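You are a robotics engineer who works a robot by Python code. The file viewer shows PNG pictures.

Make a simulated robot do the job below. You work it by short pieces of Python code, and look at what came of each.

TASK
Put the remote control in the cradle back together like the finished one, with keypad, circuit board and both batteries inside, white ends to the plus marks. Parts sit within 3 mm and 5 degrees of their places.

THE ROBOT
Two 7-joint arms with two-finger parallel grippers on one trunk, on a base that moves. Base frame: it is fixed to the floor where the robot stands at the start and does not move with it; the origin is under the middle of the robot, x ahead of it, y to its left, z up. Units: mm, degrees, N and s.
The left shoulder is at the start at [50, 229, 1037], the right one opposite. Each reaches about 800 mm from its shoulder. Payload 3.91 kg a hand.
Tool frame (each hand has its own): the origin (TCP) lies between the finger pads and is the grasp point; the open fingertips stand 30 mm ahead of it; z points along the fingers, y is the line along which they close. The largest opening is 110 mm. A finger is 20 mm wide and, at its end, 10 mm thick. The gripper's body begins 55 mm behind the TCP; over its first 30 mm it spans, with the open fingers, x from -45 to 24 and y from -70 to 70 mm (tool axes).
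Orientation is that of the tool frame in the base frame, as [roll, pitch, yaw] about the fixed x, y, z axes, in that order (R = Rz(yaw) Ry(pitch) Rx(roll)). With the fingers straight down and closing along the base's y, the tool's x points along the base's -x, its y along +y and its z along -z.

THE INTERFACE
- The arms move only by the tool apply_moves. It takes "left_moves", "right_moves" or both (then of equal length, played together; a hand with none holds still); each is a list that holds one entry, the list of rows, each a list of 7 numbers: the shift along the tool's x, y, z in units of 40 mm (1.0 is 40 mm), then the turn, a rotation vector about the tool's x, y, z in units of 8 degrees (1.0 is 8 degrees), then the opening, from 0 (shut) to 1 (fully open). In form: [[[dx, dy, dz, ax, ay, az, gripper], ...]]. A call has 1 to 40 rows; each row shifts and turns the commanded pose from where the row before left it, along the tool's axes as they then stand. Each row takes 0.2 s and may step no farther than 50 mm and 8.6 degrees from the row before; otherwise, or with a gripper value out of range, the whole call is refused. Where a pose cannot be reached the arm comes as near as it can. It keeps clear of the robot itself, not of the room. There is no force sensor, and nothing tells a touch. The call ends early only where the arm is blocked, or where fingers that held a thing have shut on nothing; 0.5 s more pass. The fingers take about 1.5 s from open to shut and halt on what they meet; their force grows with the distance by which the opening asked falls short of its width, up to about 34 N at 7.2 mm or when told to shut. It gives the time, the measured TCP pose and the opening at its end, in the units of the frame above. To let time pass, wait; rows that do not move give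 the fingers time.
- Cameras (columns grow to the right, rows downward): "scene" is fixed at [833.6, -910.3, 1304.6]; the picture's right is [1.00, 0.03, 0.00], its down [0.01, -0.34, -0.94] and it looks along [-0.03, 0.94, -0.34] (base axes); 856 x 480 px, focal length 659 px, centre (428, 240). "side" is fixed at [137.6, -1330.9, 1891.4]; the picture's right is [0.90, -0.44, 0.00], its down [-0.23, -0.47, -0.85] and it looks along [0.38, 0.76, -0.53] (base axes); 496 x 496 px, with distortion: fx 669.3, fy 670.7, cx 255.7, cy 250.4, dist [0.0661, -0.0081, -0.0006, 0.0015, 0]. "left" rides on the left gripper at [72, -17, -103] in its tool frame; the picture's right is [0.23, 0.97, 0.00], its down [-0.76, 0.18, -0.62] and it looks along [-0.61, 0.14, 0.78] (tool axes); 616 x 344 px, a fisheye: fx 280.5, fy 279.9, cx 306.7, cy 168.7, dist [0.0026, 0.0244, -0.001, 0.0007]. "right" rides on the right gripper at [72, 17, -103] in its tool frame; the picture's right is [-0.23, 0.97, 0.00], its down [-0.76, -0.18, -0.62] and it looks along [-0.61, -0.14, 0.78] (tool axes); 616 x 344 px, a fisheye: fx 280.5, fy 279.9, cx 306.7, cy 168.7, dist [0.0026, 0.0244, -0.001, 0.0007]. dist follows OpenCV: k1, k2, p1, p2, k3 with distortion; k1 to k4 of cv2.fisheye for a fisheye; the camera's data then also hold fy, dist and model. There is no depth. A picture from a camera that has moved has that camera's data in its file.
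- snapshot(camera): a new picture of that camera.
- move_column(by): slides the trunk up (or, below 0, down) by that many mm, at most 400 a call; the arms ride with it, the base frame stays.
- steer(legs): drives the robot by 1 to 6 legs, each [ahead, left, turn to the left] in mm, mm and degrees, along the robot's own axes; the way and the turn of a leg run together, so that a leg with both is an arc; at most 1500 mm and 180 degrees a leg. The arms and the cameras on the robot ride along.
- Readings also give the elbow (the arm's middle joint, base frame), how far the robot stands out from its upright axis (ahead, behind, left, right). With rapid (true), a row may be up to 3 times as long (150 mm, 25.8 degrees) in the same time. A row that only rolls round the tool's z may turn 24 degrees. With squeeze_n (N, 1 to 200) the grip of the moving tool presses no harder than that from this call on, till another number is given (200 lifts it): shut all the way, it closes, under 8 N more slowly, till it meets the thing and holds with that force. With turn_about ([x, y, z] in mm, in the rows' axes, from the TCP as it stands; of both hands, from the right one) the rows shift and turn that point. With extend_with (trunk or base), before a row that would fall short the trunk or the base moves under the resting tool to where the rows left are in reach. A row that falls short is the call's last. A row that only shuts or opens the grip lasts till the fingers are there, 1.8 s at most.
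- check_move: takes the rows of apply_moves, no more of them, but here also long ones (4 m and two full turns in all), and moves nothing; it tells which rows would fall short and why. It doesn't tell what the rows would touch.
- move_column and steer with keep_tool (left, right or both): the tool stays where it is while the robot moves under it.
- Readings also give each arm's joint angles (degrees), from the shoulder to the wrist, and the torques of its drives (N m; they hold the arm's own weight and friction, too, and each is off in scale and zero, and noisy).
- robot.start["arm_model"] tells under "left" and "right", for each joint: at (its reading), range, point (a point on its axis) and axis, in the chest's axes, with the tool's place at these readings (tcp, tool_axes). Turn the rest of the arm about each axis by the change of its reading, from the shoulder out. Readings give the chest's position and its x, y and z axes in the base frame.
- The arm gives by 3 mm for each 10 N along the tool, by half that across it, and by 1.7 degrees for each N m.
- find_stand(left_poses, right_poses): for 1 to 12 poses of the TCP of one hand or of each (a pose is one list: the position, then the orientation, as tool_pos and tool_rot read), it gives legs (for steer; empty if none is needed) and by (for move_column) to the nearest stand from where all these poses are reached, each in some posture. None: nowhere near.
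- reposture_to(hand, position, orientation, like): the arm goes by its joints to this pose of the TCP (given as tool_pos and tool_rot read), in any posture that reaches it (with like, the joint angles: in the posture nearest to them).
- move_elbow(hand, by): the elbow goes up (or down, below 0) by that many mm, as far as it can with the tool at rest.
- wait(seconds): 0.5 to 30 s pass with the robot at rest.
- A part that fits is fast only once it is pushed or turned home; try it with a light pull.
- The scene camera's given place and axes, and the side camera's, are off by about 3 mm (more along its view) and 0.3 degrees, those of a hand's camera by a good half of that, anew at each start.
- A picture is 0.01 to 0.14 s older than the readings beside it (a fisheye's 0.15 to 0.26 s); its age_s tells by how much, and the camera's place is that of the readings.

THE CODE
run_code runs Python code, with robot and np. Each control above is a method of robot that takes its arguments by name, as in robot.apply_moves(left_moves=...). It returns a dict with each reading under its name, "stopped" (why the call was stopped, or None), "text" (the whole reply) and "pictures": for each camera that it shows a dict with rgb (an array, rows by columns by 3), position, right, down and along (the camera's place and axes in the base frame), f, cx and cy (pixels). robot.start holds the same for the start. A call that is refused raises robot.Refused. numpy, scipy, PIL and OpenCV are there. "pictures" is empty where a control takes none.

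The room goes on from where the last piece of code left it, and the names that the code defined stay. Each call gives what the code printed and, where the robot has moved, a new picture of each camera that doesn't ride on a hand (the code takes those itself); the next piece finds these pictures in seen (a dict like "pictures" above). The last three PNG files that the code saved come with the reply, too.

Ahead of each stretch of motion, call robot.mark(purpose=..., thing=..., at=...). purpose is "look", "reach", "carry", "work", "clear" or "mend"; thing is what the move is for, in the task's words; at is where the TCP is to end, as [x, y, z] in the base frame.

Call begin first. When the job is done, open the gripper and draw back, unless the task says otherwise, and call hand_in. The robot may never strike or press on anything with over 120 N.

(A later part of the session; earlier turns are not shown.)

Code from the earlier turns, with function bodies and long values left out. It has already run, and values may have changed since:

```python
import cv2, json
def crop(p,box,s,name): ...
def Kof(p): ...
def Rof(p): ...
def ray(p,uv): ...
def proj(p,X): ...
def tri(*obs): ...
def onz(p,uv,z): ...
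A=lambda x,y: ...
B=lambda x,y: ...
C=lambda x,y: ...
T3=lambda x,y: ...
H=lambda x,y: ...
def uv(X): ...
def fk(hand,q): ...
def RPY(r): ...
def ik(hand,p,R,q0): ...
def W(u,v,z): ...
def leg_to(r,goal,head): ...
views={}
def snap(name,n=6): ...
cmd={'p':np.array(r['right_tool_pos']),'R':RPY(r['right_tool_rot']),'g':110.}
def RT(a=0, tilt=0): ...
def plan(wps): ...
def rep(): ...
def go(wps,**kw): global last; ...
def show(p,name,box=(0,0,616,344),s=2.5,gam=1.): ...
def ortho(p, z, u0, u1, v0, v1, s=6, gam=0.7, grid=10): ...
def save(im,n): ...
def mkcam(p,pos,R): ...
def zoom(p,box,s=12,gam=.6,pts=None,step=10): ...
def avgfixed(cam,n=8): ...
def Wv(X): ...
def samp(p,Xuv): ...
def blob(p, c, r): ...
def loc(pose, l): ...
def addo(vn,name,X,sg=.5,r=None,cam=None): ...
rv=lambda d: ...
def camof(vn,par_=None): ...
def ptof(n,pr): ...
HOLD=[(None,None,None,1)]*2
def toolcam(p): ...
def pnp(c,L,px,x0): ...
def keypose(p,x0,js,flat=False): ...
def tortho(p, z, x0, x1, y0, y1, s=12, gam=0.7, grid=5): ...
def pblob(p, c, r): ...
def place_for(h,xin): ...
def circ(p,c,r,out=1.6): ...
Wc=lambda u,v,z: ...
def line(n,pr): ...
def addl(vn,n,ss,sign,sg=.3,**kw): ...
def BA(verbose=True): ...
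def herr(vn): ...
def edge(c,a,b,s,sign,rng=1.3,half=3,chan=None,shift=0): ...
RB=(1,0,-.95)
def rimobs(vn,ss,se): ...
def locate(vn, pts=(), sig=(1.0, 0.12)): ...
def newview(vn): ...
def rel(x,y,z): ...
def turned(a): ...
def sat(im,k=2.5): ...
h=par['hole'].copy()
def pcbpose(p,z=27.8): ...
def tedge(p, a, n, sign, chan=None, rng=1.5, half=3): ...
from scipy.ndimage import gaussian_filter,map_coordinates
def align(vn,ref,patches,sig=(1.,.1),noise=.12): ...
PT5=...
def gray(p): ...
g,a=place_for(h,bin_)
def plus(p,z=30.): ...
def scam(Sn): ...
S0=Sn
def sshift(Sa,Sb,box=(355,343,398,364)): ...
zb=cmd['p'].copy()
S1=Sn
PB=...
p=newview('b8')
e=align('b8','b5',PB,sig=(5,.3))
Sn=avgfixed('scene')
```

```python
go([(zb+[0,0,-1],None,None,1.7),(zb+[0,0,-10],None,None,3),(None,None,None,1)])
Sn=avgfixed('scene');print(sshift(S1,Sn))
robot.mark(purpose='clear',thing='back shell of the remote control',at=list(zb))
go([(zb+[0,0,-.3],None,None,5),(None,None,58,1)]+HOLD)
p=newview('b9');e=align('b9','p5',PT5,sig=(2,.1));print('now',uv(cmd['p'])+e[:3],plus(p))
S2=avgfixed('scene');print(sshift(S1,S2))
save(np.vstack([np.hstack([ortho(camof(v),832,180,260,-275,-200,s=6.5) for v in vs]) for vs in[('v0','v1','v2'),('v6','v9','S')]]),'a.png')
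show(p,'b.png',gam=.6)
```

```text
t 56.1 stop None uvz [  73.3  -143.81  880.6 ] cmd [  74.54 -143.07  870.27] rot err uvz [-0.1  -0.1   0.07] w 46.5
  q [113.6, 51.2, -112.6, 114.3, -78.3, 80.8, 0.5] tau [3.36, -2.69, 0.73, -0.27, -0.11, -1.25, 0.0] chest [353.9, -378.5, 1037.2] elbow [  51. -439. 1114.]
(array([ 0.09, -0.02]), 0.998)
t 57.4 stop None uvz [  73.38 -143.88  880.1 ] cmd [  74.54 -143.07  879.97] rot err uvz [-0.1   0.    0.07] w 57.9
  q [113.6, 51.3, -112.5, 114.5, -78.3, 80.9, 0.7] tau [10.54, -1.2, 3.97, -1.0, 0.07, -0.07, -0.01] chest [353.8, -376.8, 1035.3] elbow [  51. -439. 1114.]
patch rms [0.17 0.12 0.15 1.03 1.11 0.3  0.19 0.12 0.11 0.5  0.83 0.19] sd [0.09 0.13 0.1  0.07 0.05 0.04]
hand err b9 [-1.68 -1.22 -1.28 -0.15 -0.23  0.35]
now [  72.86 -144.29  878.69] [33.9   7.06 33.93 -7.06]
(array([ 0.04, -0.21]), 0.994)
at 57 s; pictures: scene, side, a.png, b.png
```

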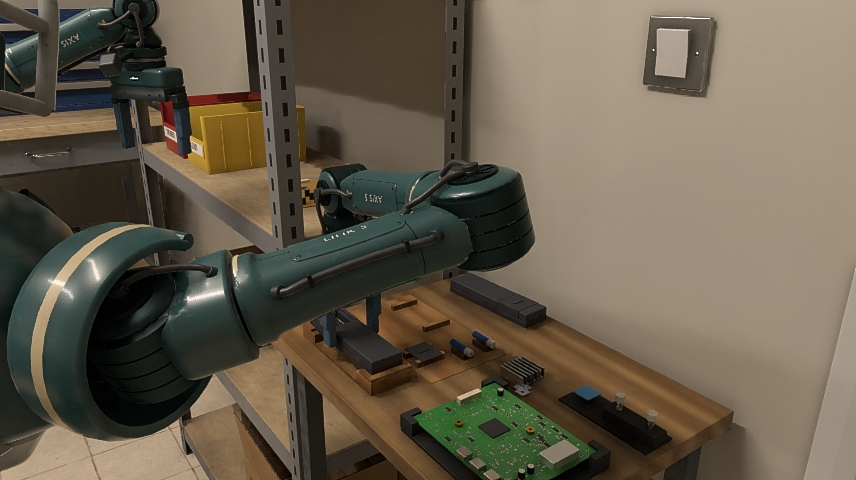

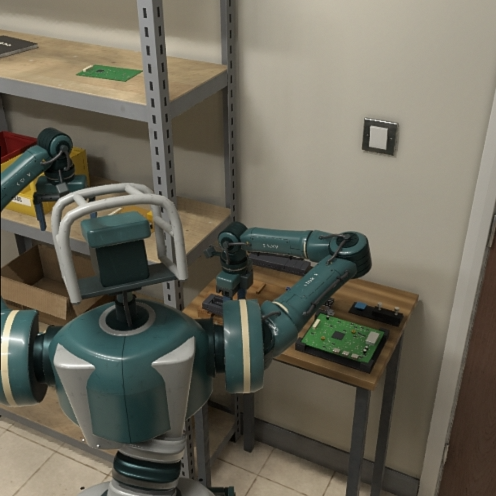

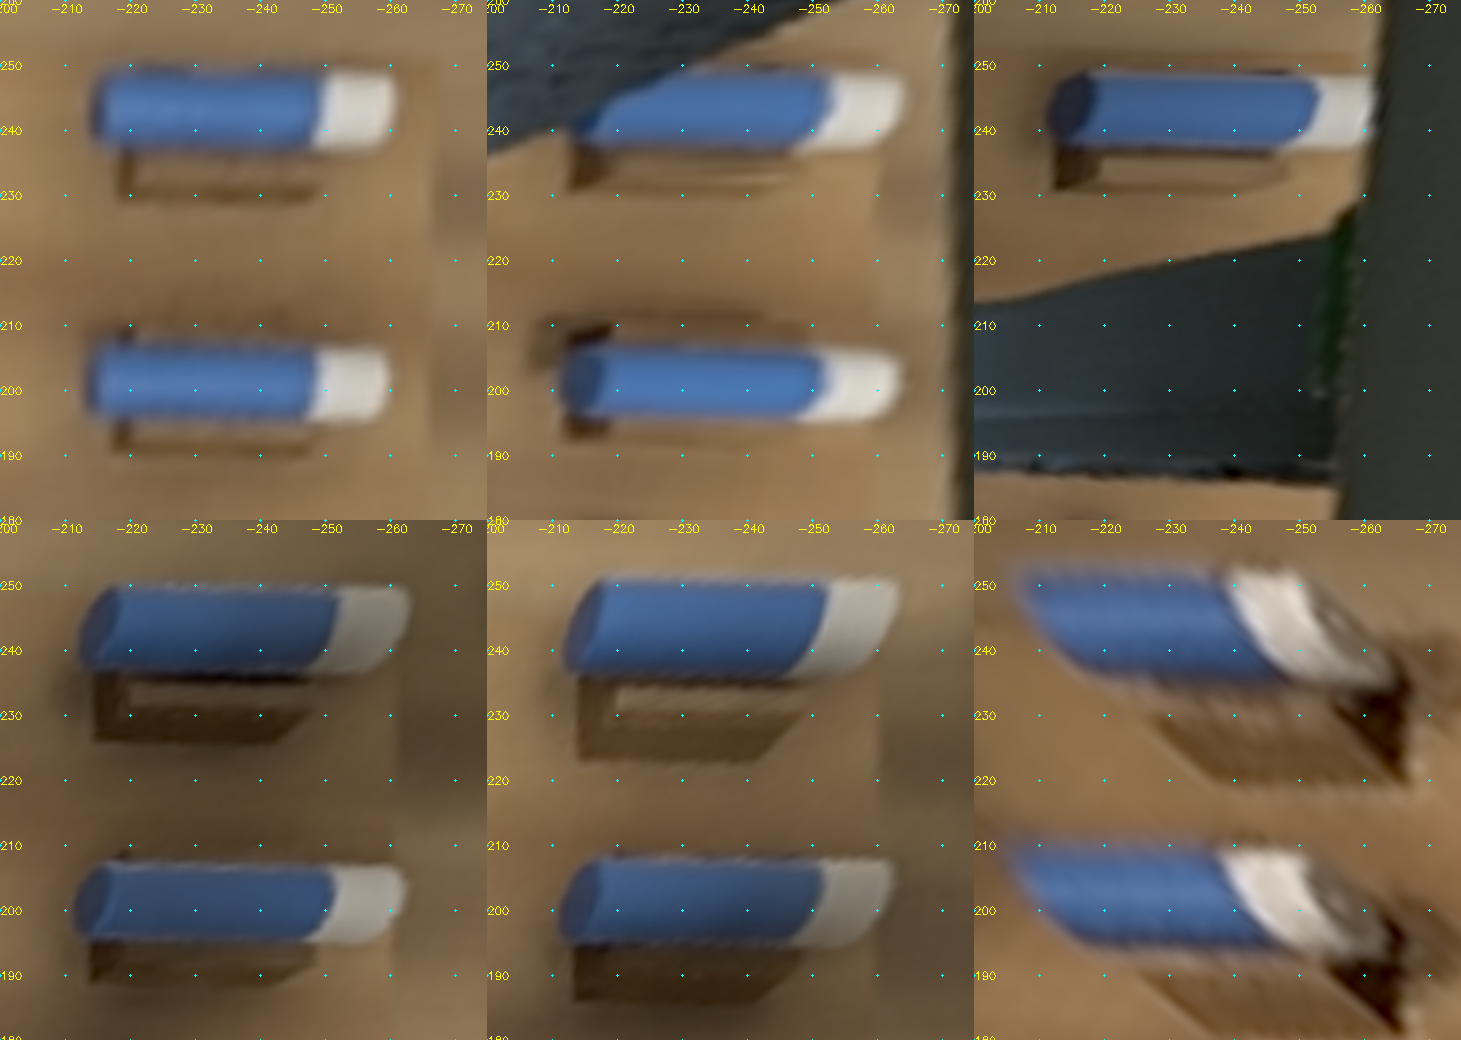

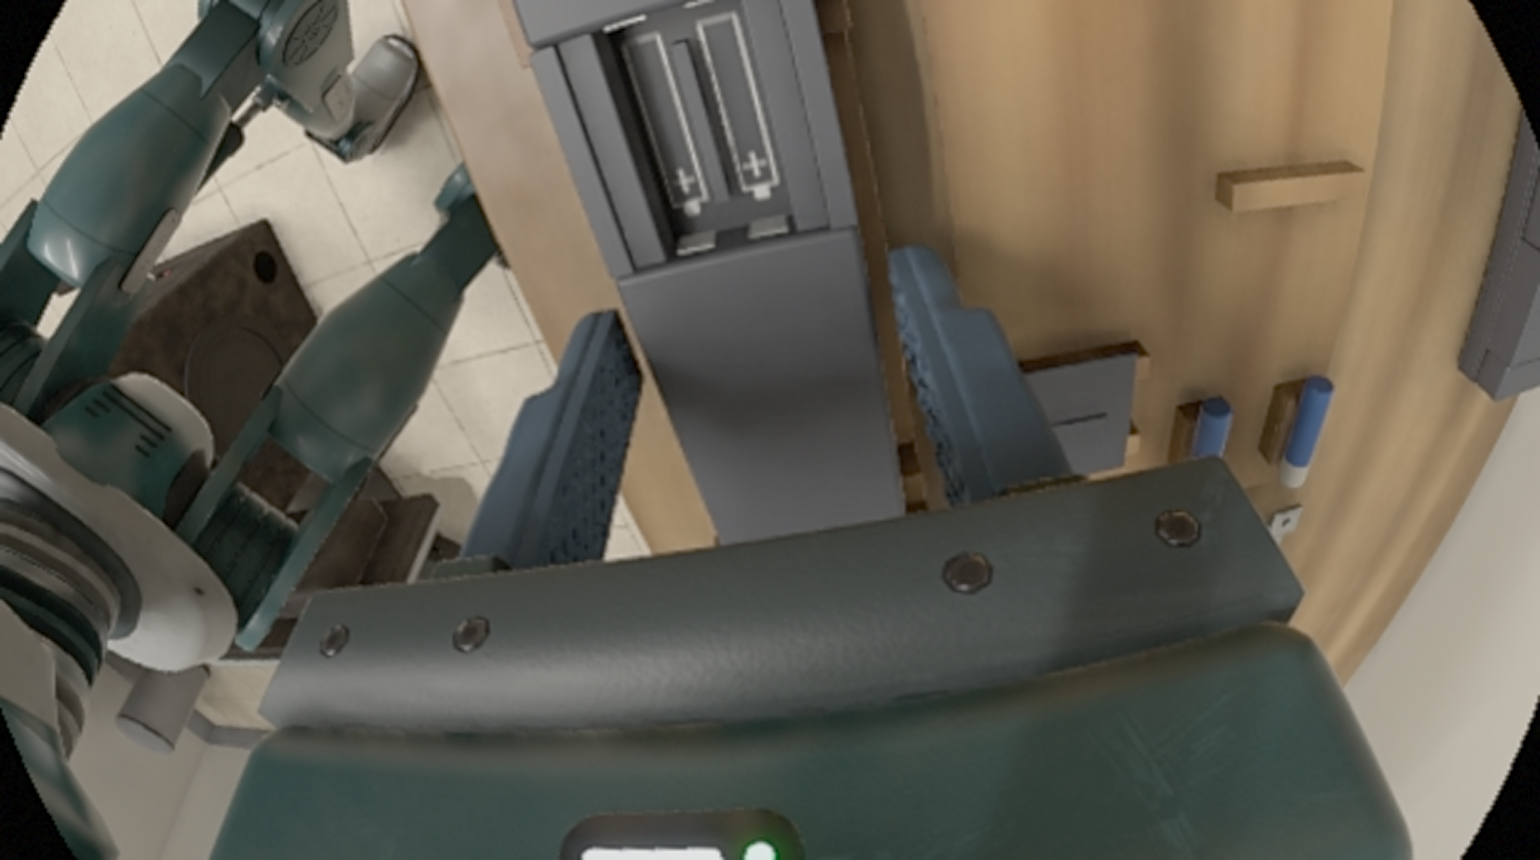

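```python
off=np.array([-1.,-.5,-.3])
robot.mark(purpose='reach',thing='battery',at=list(W(201.1,-237.2,860.6)))
go([(cmd['p']+[0,0,19],None,None,10),(Wc(135,-190,899),RT(-1),40,26),(Wc(197,-234,884),RT(-.7),22,26),(Wc(201.1,-237.2,873),None,20,6)]+HOLD)
p=newview('c1');show(p,'a.png',gam=.6);save(tortho(p,40.6,-35,35,-20,20,s=20,grid=2),'b.png')
```

```text
t 60.1 stop None uvz [ 202.15 -237.63  873.  ] cmd [ 202.1 -236.7  873.3] rot err uvz [ 0.1 -0.   0.1] w 19.2
  q [112.1, 60.9, -115.2, 93.5, -79.7, 83.7, -29.7] tau [11.23, -2.41, 4.28, -0.65, 0.02, -0.08, 0.01] chest [353.7, -376.8, 1035.4] elbow [  32. -486. 1092.]
at 60 s; pictures: scene, side, a.png, b.png
```

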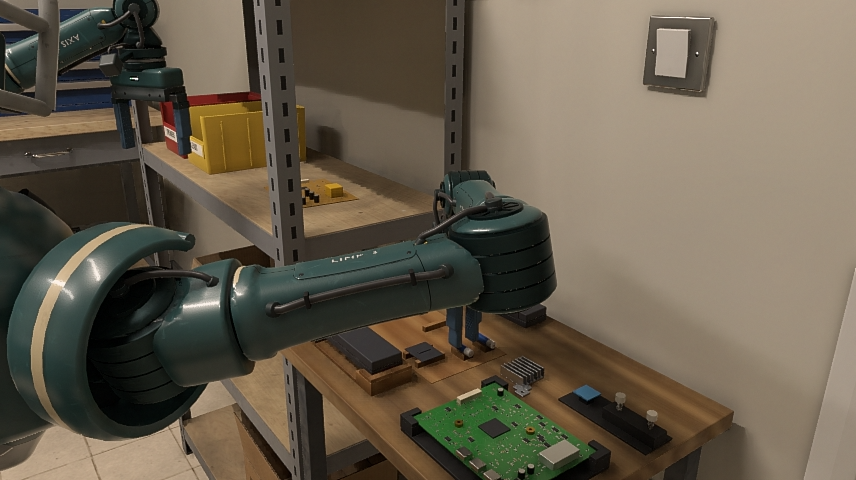

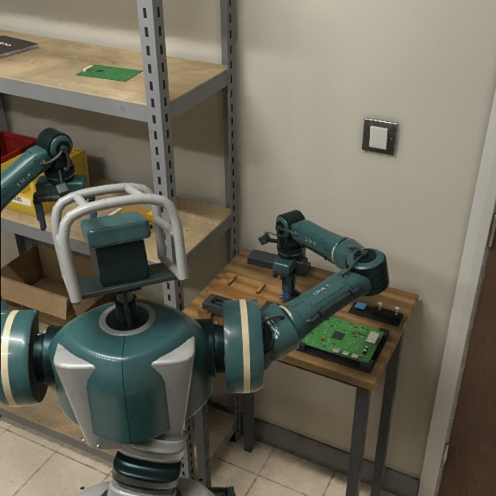

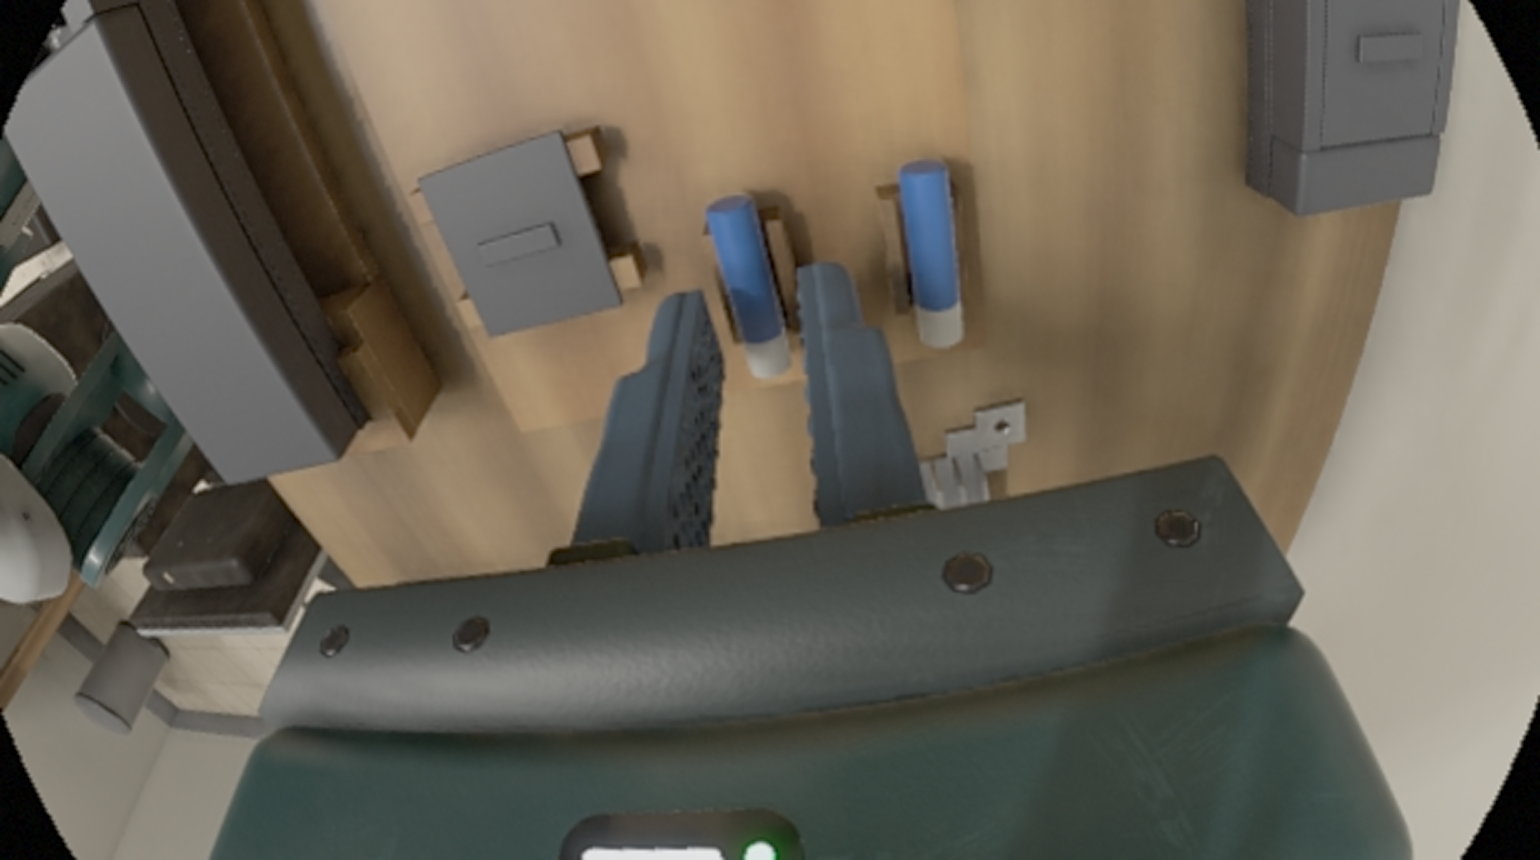

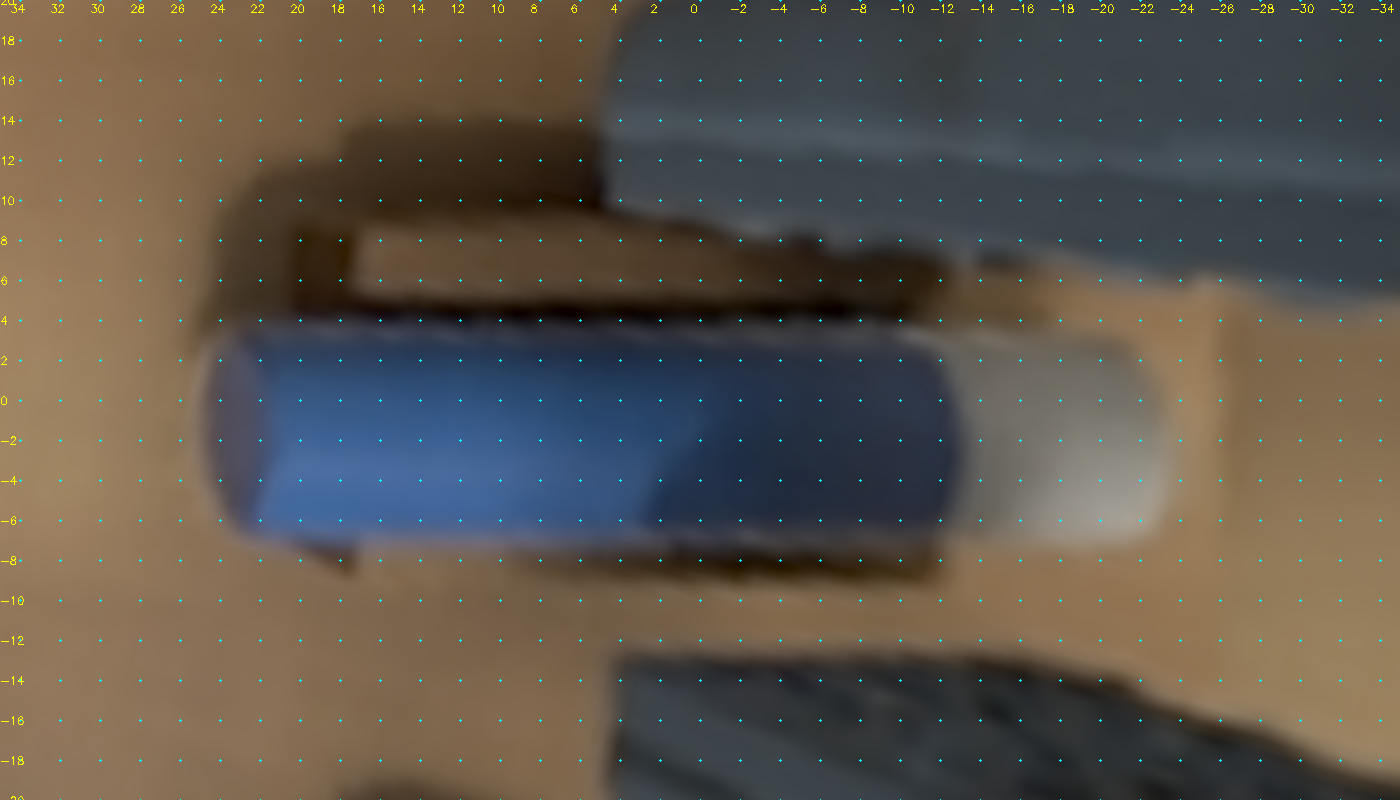

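```python
BB=(-1,0,1)
def batt_y(p,y,z,xs=(16,6,-4)):
    return np.array([[tedge(p,(x,y+5.3,z),'y',-1,BB,1.3),tedge(p,(x,y-5.3,z),'y',1,BB,1.3)] for x in xs])
save(tortho(p,40.6,-35,35,-10,50,s=16,grid=2),'c.png')
go([(rel(1,-1.7,5),None,None,2.5),(rel(1,-1.7,12.6),None,None,3),(None,None,None,1),(None,None,0,1)]+HOLD,squeeze_n=10)
p=newview('c2');save(tortho(p,28,-35,35,-20,20,s=20,grid=2),'b.png')
Sn=avgfixed('scene');save(zoom(Sn,(435,315,505,370),s=16,gam=.6),'a.png')
```

```text
t 63.1 stop None uvz [ 200.08 -236.39  860.5 ] cmd [ 200.41 -235.68  860.7 ] rot err uvz [-0.  -0.4  0. ] w 9.5
  q [110.8, 61.0, -115.5, 94.5, -80.9, 82.1, -28.7] tau [9.51, -2.57, 3.31, 0.03, 0.44, 0.15, -0.03] chest [353.7, -376.8, 1035.4] elbow [  34. -488. 1087.]
at 63 s; pictures: scene, side, c.png, b.png, a.png
```

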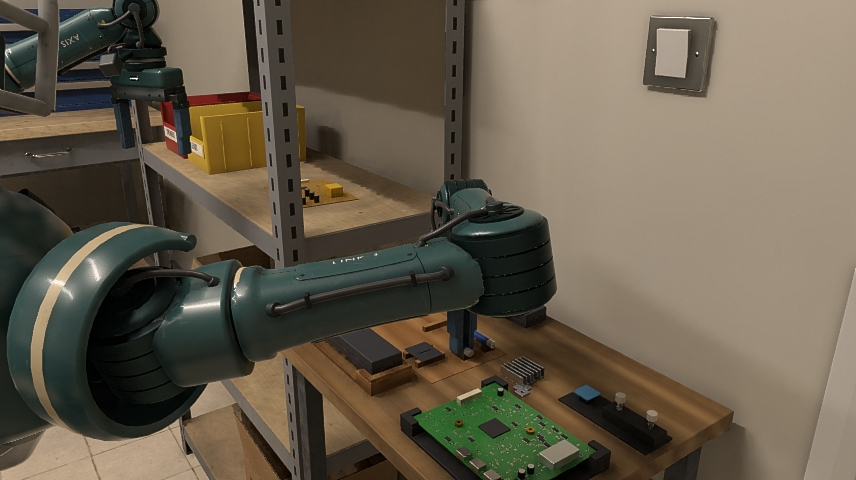

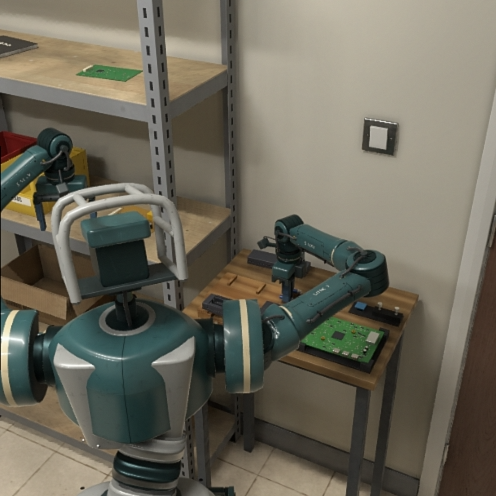

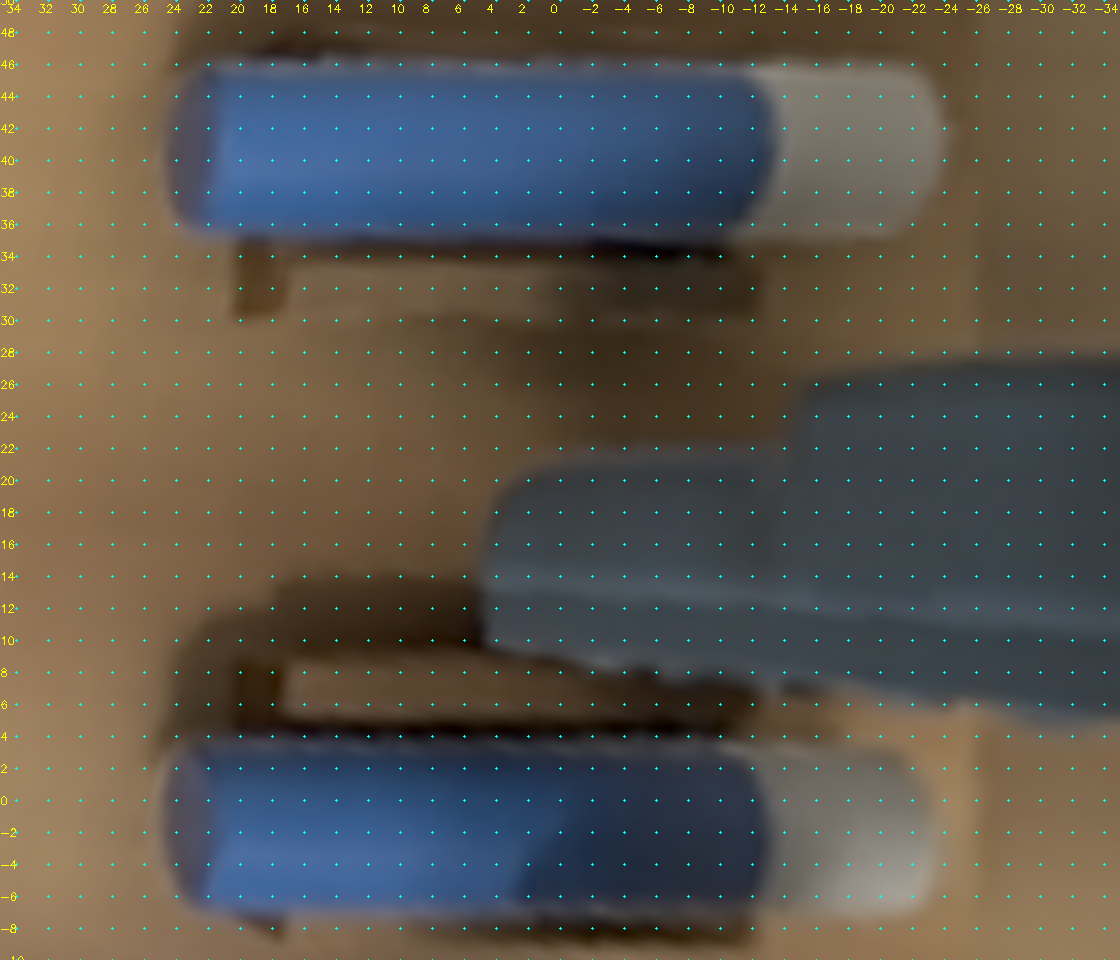

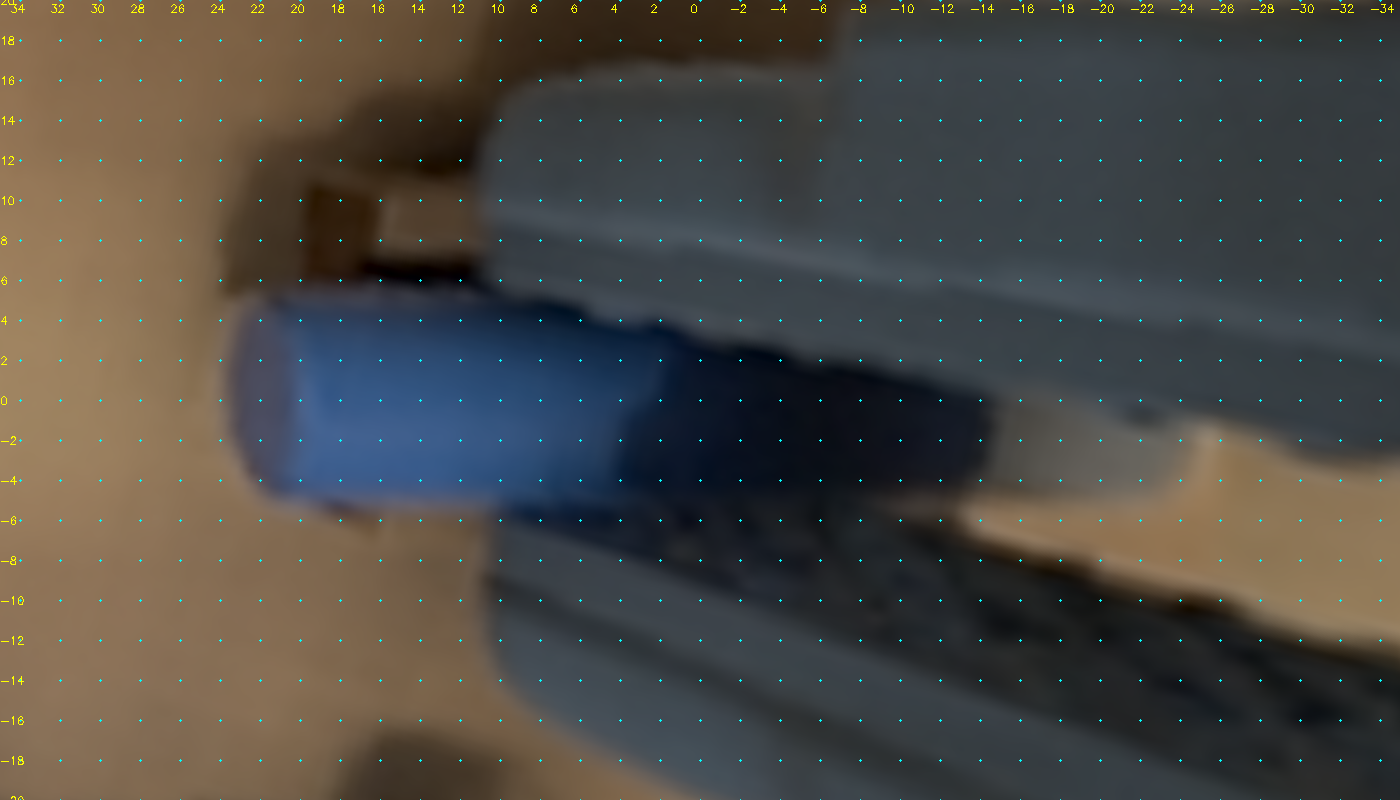

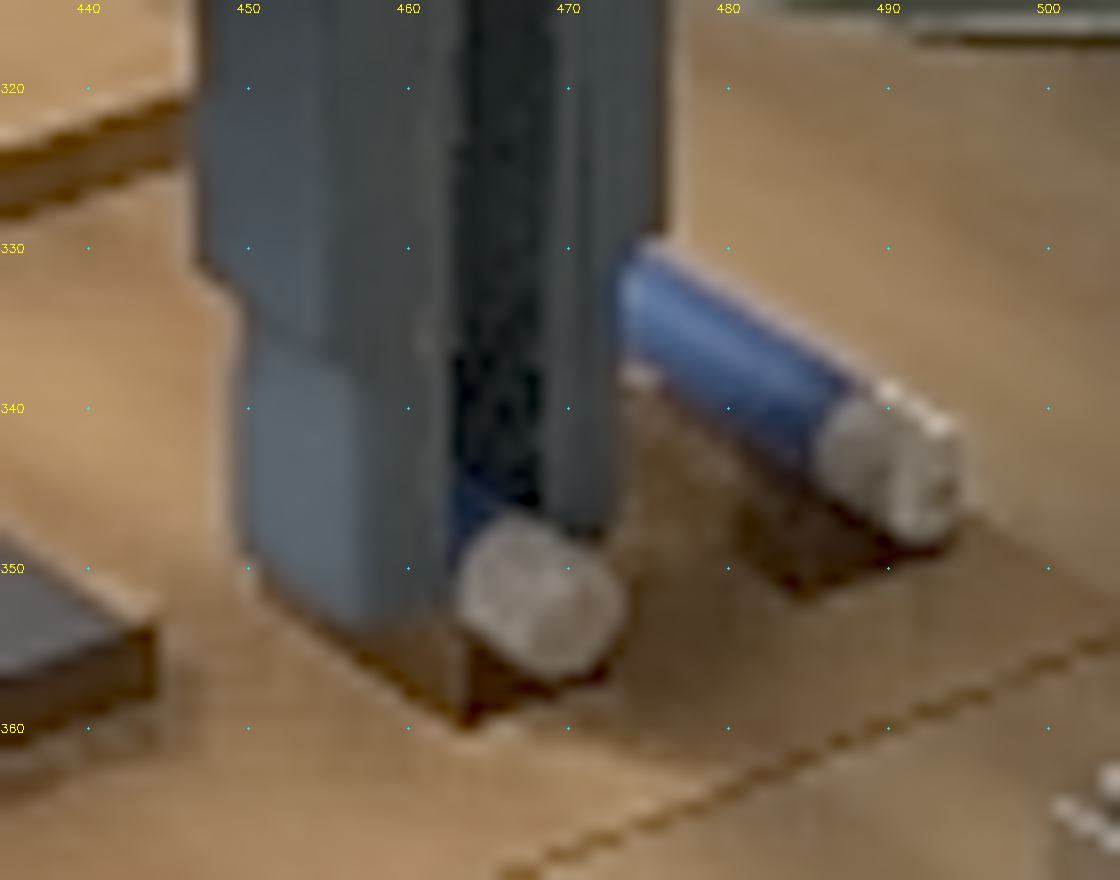

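```python
def vline(*ob):
    A_=[];b_=[]
    for c,px in ob:
        d=ray(c,px)[:2];n=np.array([-d[1],d[0]])/np.linalg.norm(d);A_.append(n);b_.append(n@c['position'][:2])
    return uv(np.r_[np.linalg.lstsq(np.array(A_),np.array(b_),rcond=None)[0],0])
post=vline((camof('v0'),H(1422,170)),(camof('v0'),H(1226,76)),(camof('S'),T3(881,695)));print('post side face',post)
assert post[1]>12
bay=np.array([74.9,-98.1,861.7,-1.04])
g=loc(bay,(-7.1,0,0));off=np.zeros(3)
robot.mark(purpose='carry',thing='battery',at=list(W(g[0],g[1],892)))
u0=uv(cmd['p'])
go([(W(u0[0],u0[1],872),None,None,8),(W(175,-212,898),None,None,23),(W(g[0]+8,g[1]-9,907),RT(bay[3]),None,30),(W(g[0],g[1],900),None,None,7)]+HOLD)
p=newview('c3');show(p,'a.png',gam=.6);save(tortho(p,28,-35,45,-20,35,s=18,grid=2),'b.png');save(tortho(p,38.3,-35,45,-20,35,s=18,grid=2),'c.png')
```

```text
post side face [70.92 21.33  0.  ]
t 65.9 stop None uvz [ 66.55 -98.69 898.8 ] cmd [ 67.8  -97.97 900.  ] rot err uvz [ 0.1   0.2  -0.16] w 9.5
  q [114.4, 42.7, -110.5, 109.1, -74.2, 81.0, 3.0] tau [10.87, -1.66, 3.8, -1.26, -0.03, -0.16, 0.01] chest [353.8, -376.8, 1035.5] elbow [  58. -397. 1129.]
at 66 s; pictures: scene, side, a.png, b.png, c.png
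```

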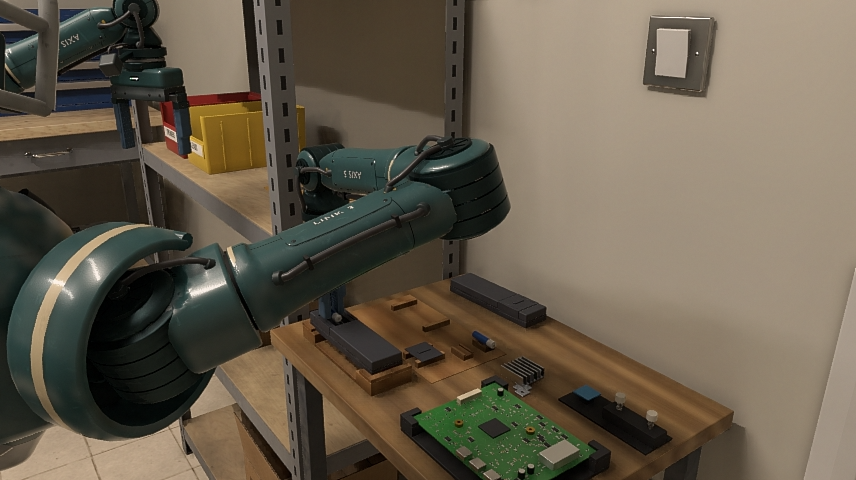

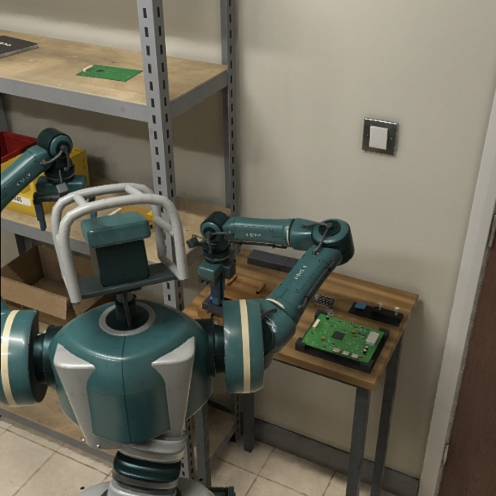

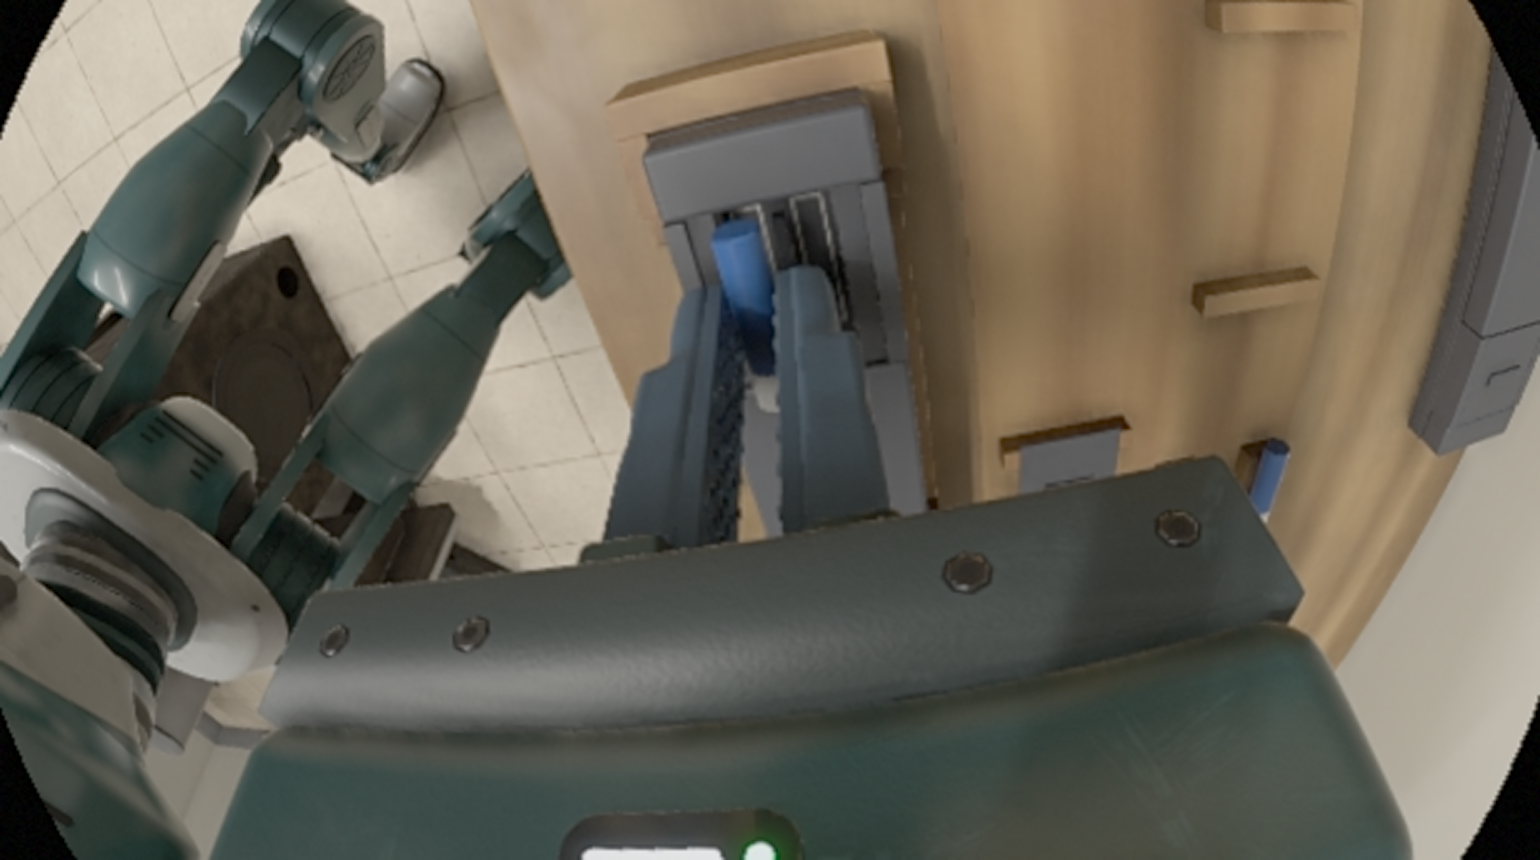

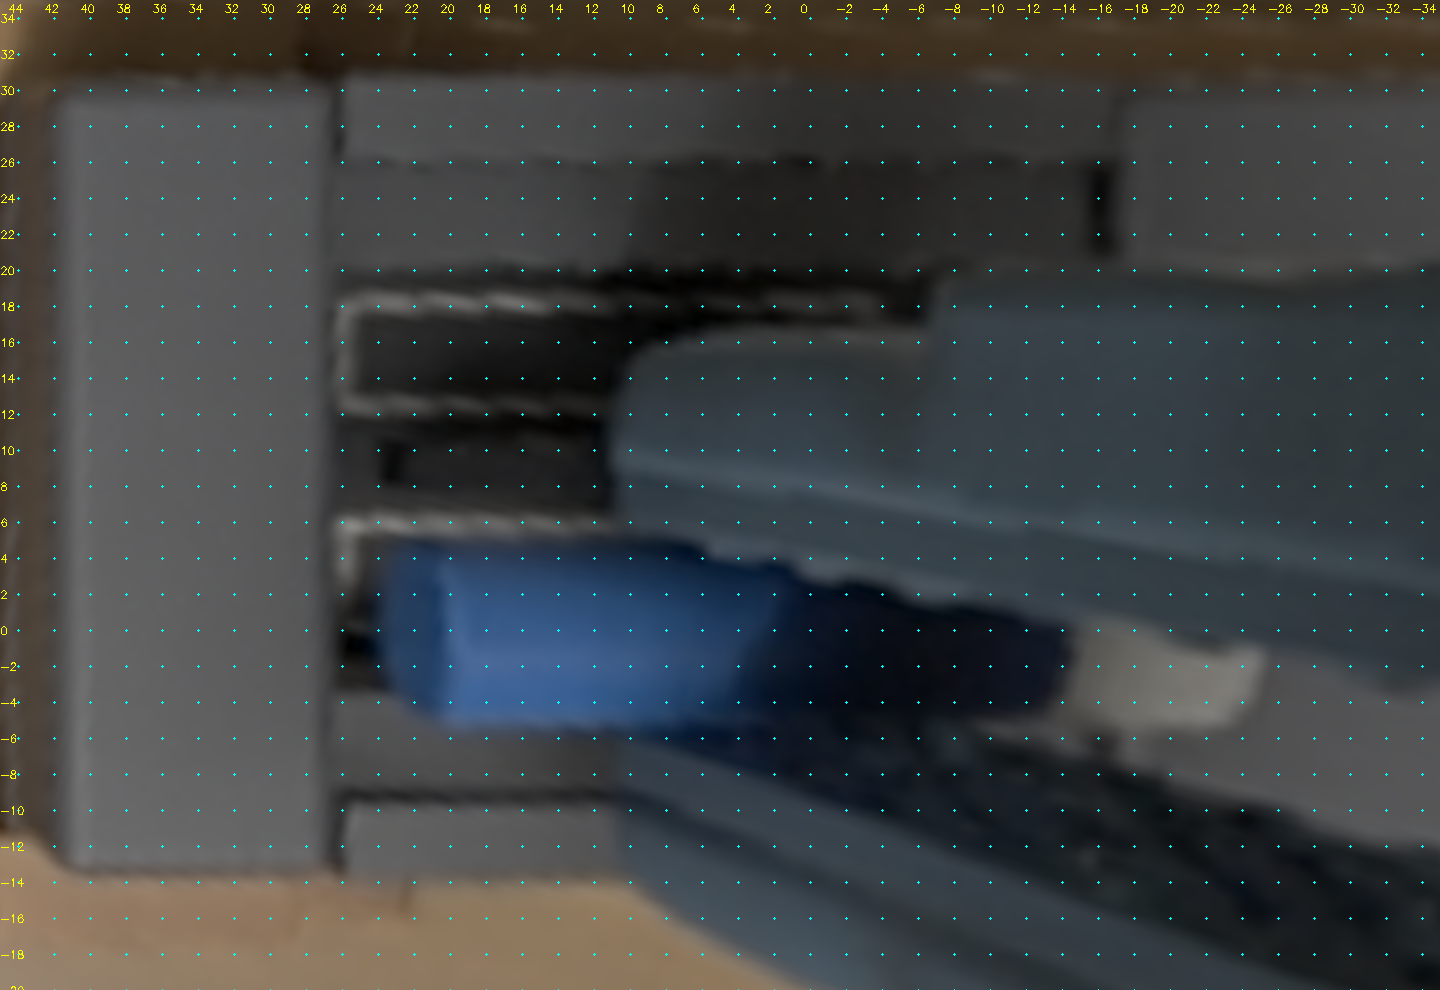

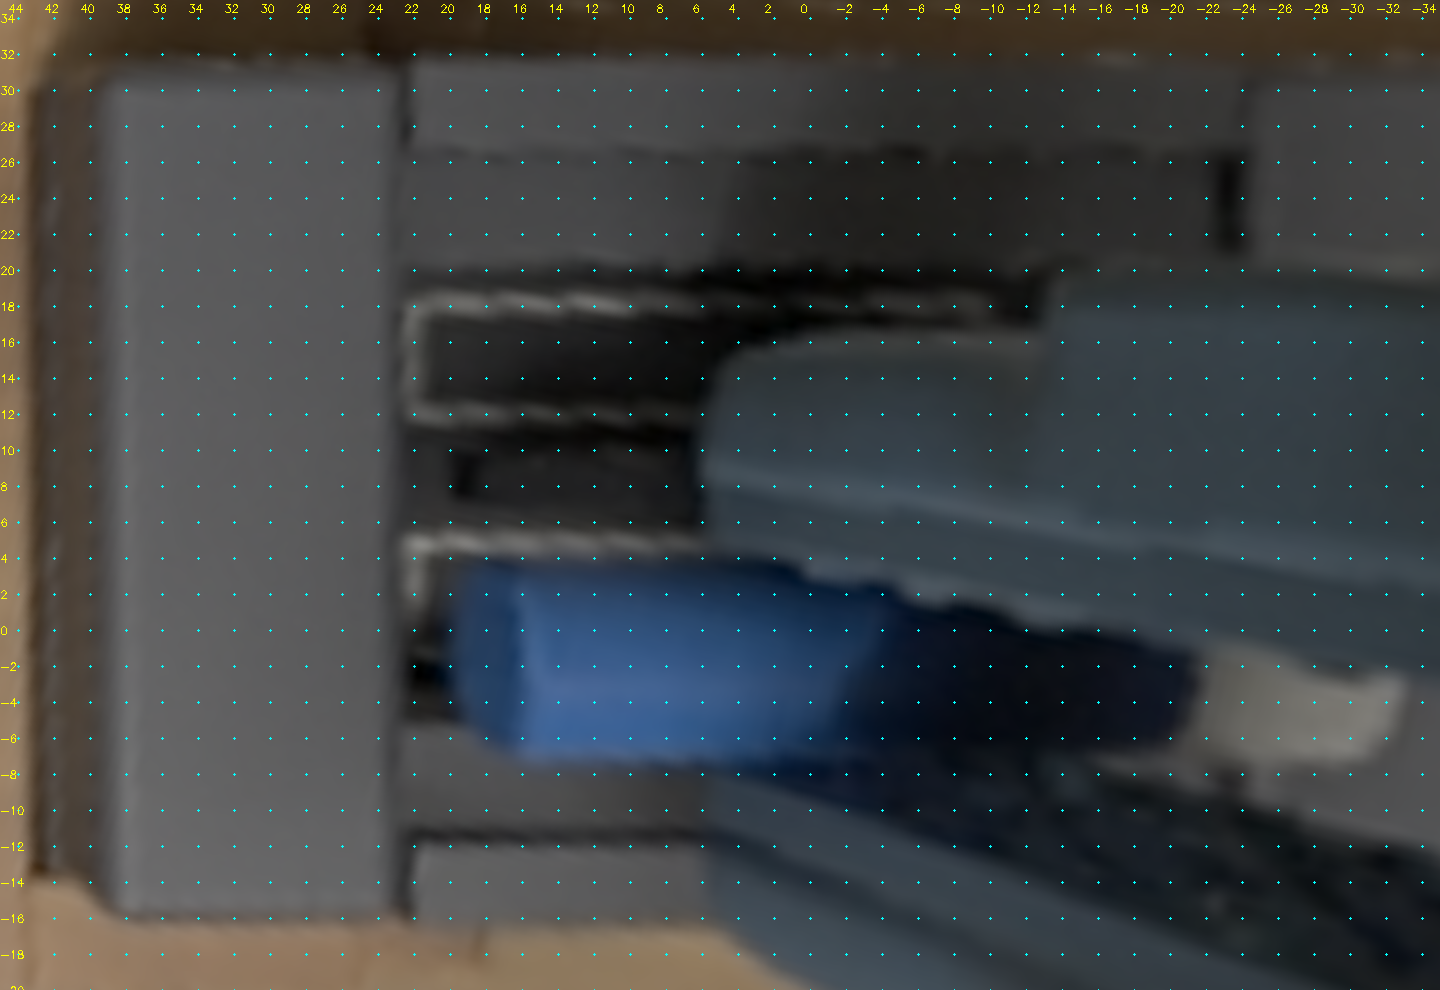

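```python
go([(rel(-.4,.6,2.5),None,None,1.3),(rel(-.4,.6,6.8),None,None,1.5)]+HOLD)
p=newview('c4');save(tortho(p,30.7,-35,45,-20,35,s=18,grid=2,gam=.6),'b.png')
def baypose(p,z,yc):
    o=np.array([[tedge(p,(x,yc+24,z),'y',1,RB,1.8,2.5),tedge(p,(x,yc-24,z),'y',-1,RB,1.8,2.5)] for x in(16,32)]);print('sides',o.tolist(),'mid',o.mean(1),'width',o[:,0]-o[:,1])
    print('ends',tedge(p,(22.5,yc+21.5,z),'x',-1,None,2,1.3),tedge(p,(22.5,yc-21.5,z),'x',-1,None,2,1.3),tedge(p,(-23.5,yc+16.5,z),'x',-1,None,2,1.3))
baypose(views['c3'],37.5,7.6);baypose(p,30.7,7)
```

```text
t 67.6 stop None uvz [ 67.48 -98.79 893.6 ] cmd [ 68.39 -98.38 893.2 ] rot err uvz [ 0.1   0.2  -0.16] w 9.5
  q [113.7, 42.8, -110.8, 109.2, -74.9, 80.4, 3.0] tau [10.99, -1.11, 3.73, -1.43, -0.02, -0.12, -0.13] chest [353.8, -376.8, 1035.5] elbow [  58. -396. 1127.]
sides [[31.00844489808133, -16.65703995166002], [30.945075056696716, -16.308524344164457]] mid [7.18 7.32] width [47.67 47.25]
ends 22.2308526871438 22.183571618953344 -24.09280248133203
sides [[30.146768354310932, -17.310058990420575], [29.973570589456223, -16.979276637896024]] mid [6.42 6.5 ] width [47.46 46.95]
ends 22.832389417269116 22.773658135876566 -23.121526085674965
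at 68 s; pictures: scene, side, b.png
```

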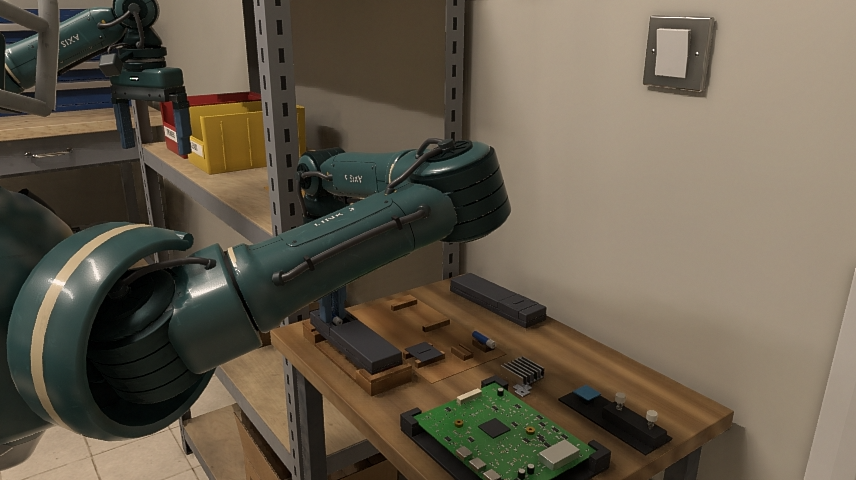

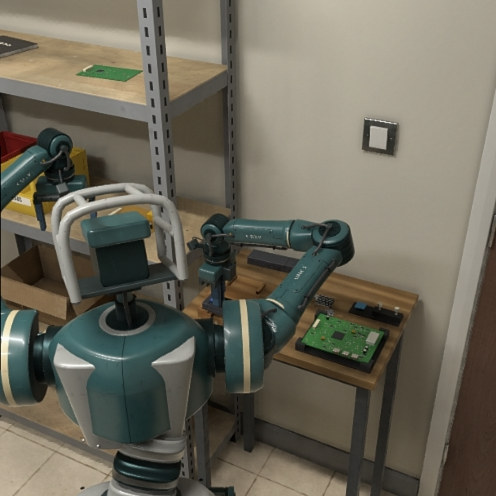

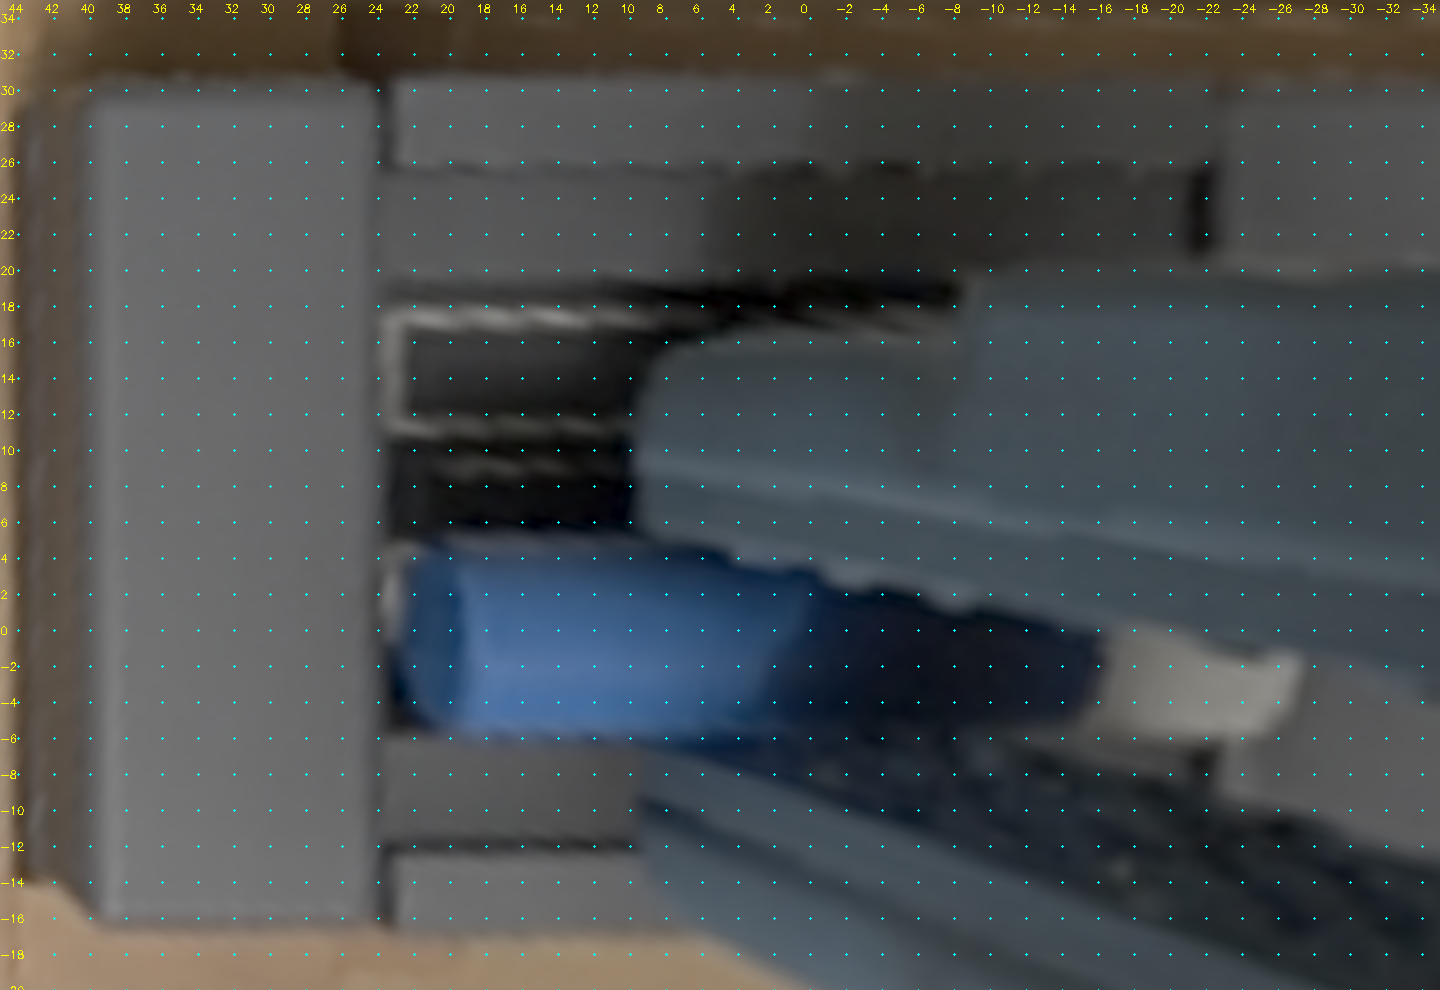

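```python
go([(rel(0,0,1),None,None,1),(None,None,None,1)])
robot.mark(purpose='clear',thing='battery',at=list(cmd['p']))
go([(None,None,16,1)]+HOLD)
c_rel=uv(cmd['p'])
p=newview('c5');save(tortho(p,30.5,-35,45,-20,35,s=18,grid=2,gam=.6),'b.png');save(tortho(p,38,-35,45,-20,35,s=18,grid=2,gam=.6),'c.png');baypose(p,30.5,7)
```

```text
t 68.1 stop None uvz [ 67.41 -98.73 893.5 ] cmd [ 68.39 -98.38 892.2 ] rot err uvz [ 0.1   0.1  -0.16] w 9.5
  q [113.7, 42.8, -110.8, 109.2, -75.0, 80.4, 3.0] tau [9.44, -1.53, 3.76, -0.45, -0.07, -0.41, -0.06] chest [353.7, -376.9, 1035.6] elbow [  58. -396. 1127.]
t 69.1 stop None uvz [ 68.05 -98.72 893.7 ] cmd [ 68.39 -98.38 892.2 ] rot err uvz [ 0.2  -0.1  -0.16] w 15.5
  q [113.7, 42.8, -110.8, 109.1, -75.0, 80.5, 2.9] tau [9.16, -2.39, 3.24, -0.2, 0.3, -0.35, 0.06] chest [353.7, -376.9, 1035.5] elbow [  58. -396. 1127.]
sides [[32.64521525960265, -19.31052334417991], [31.841733537141362, -19.27282545185316]] mid [6.67 6.28] width [51.96 51.11]
ends 21.848991188241648 22.901758881402934 -25.686261531139017
at 69 s; pictures: scene, side, b.png, c.png
```

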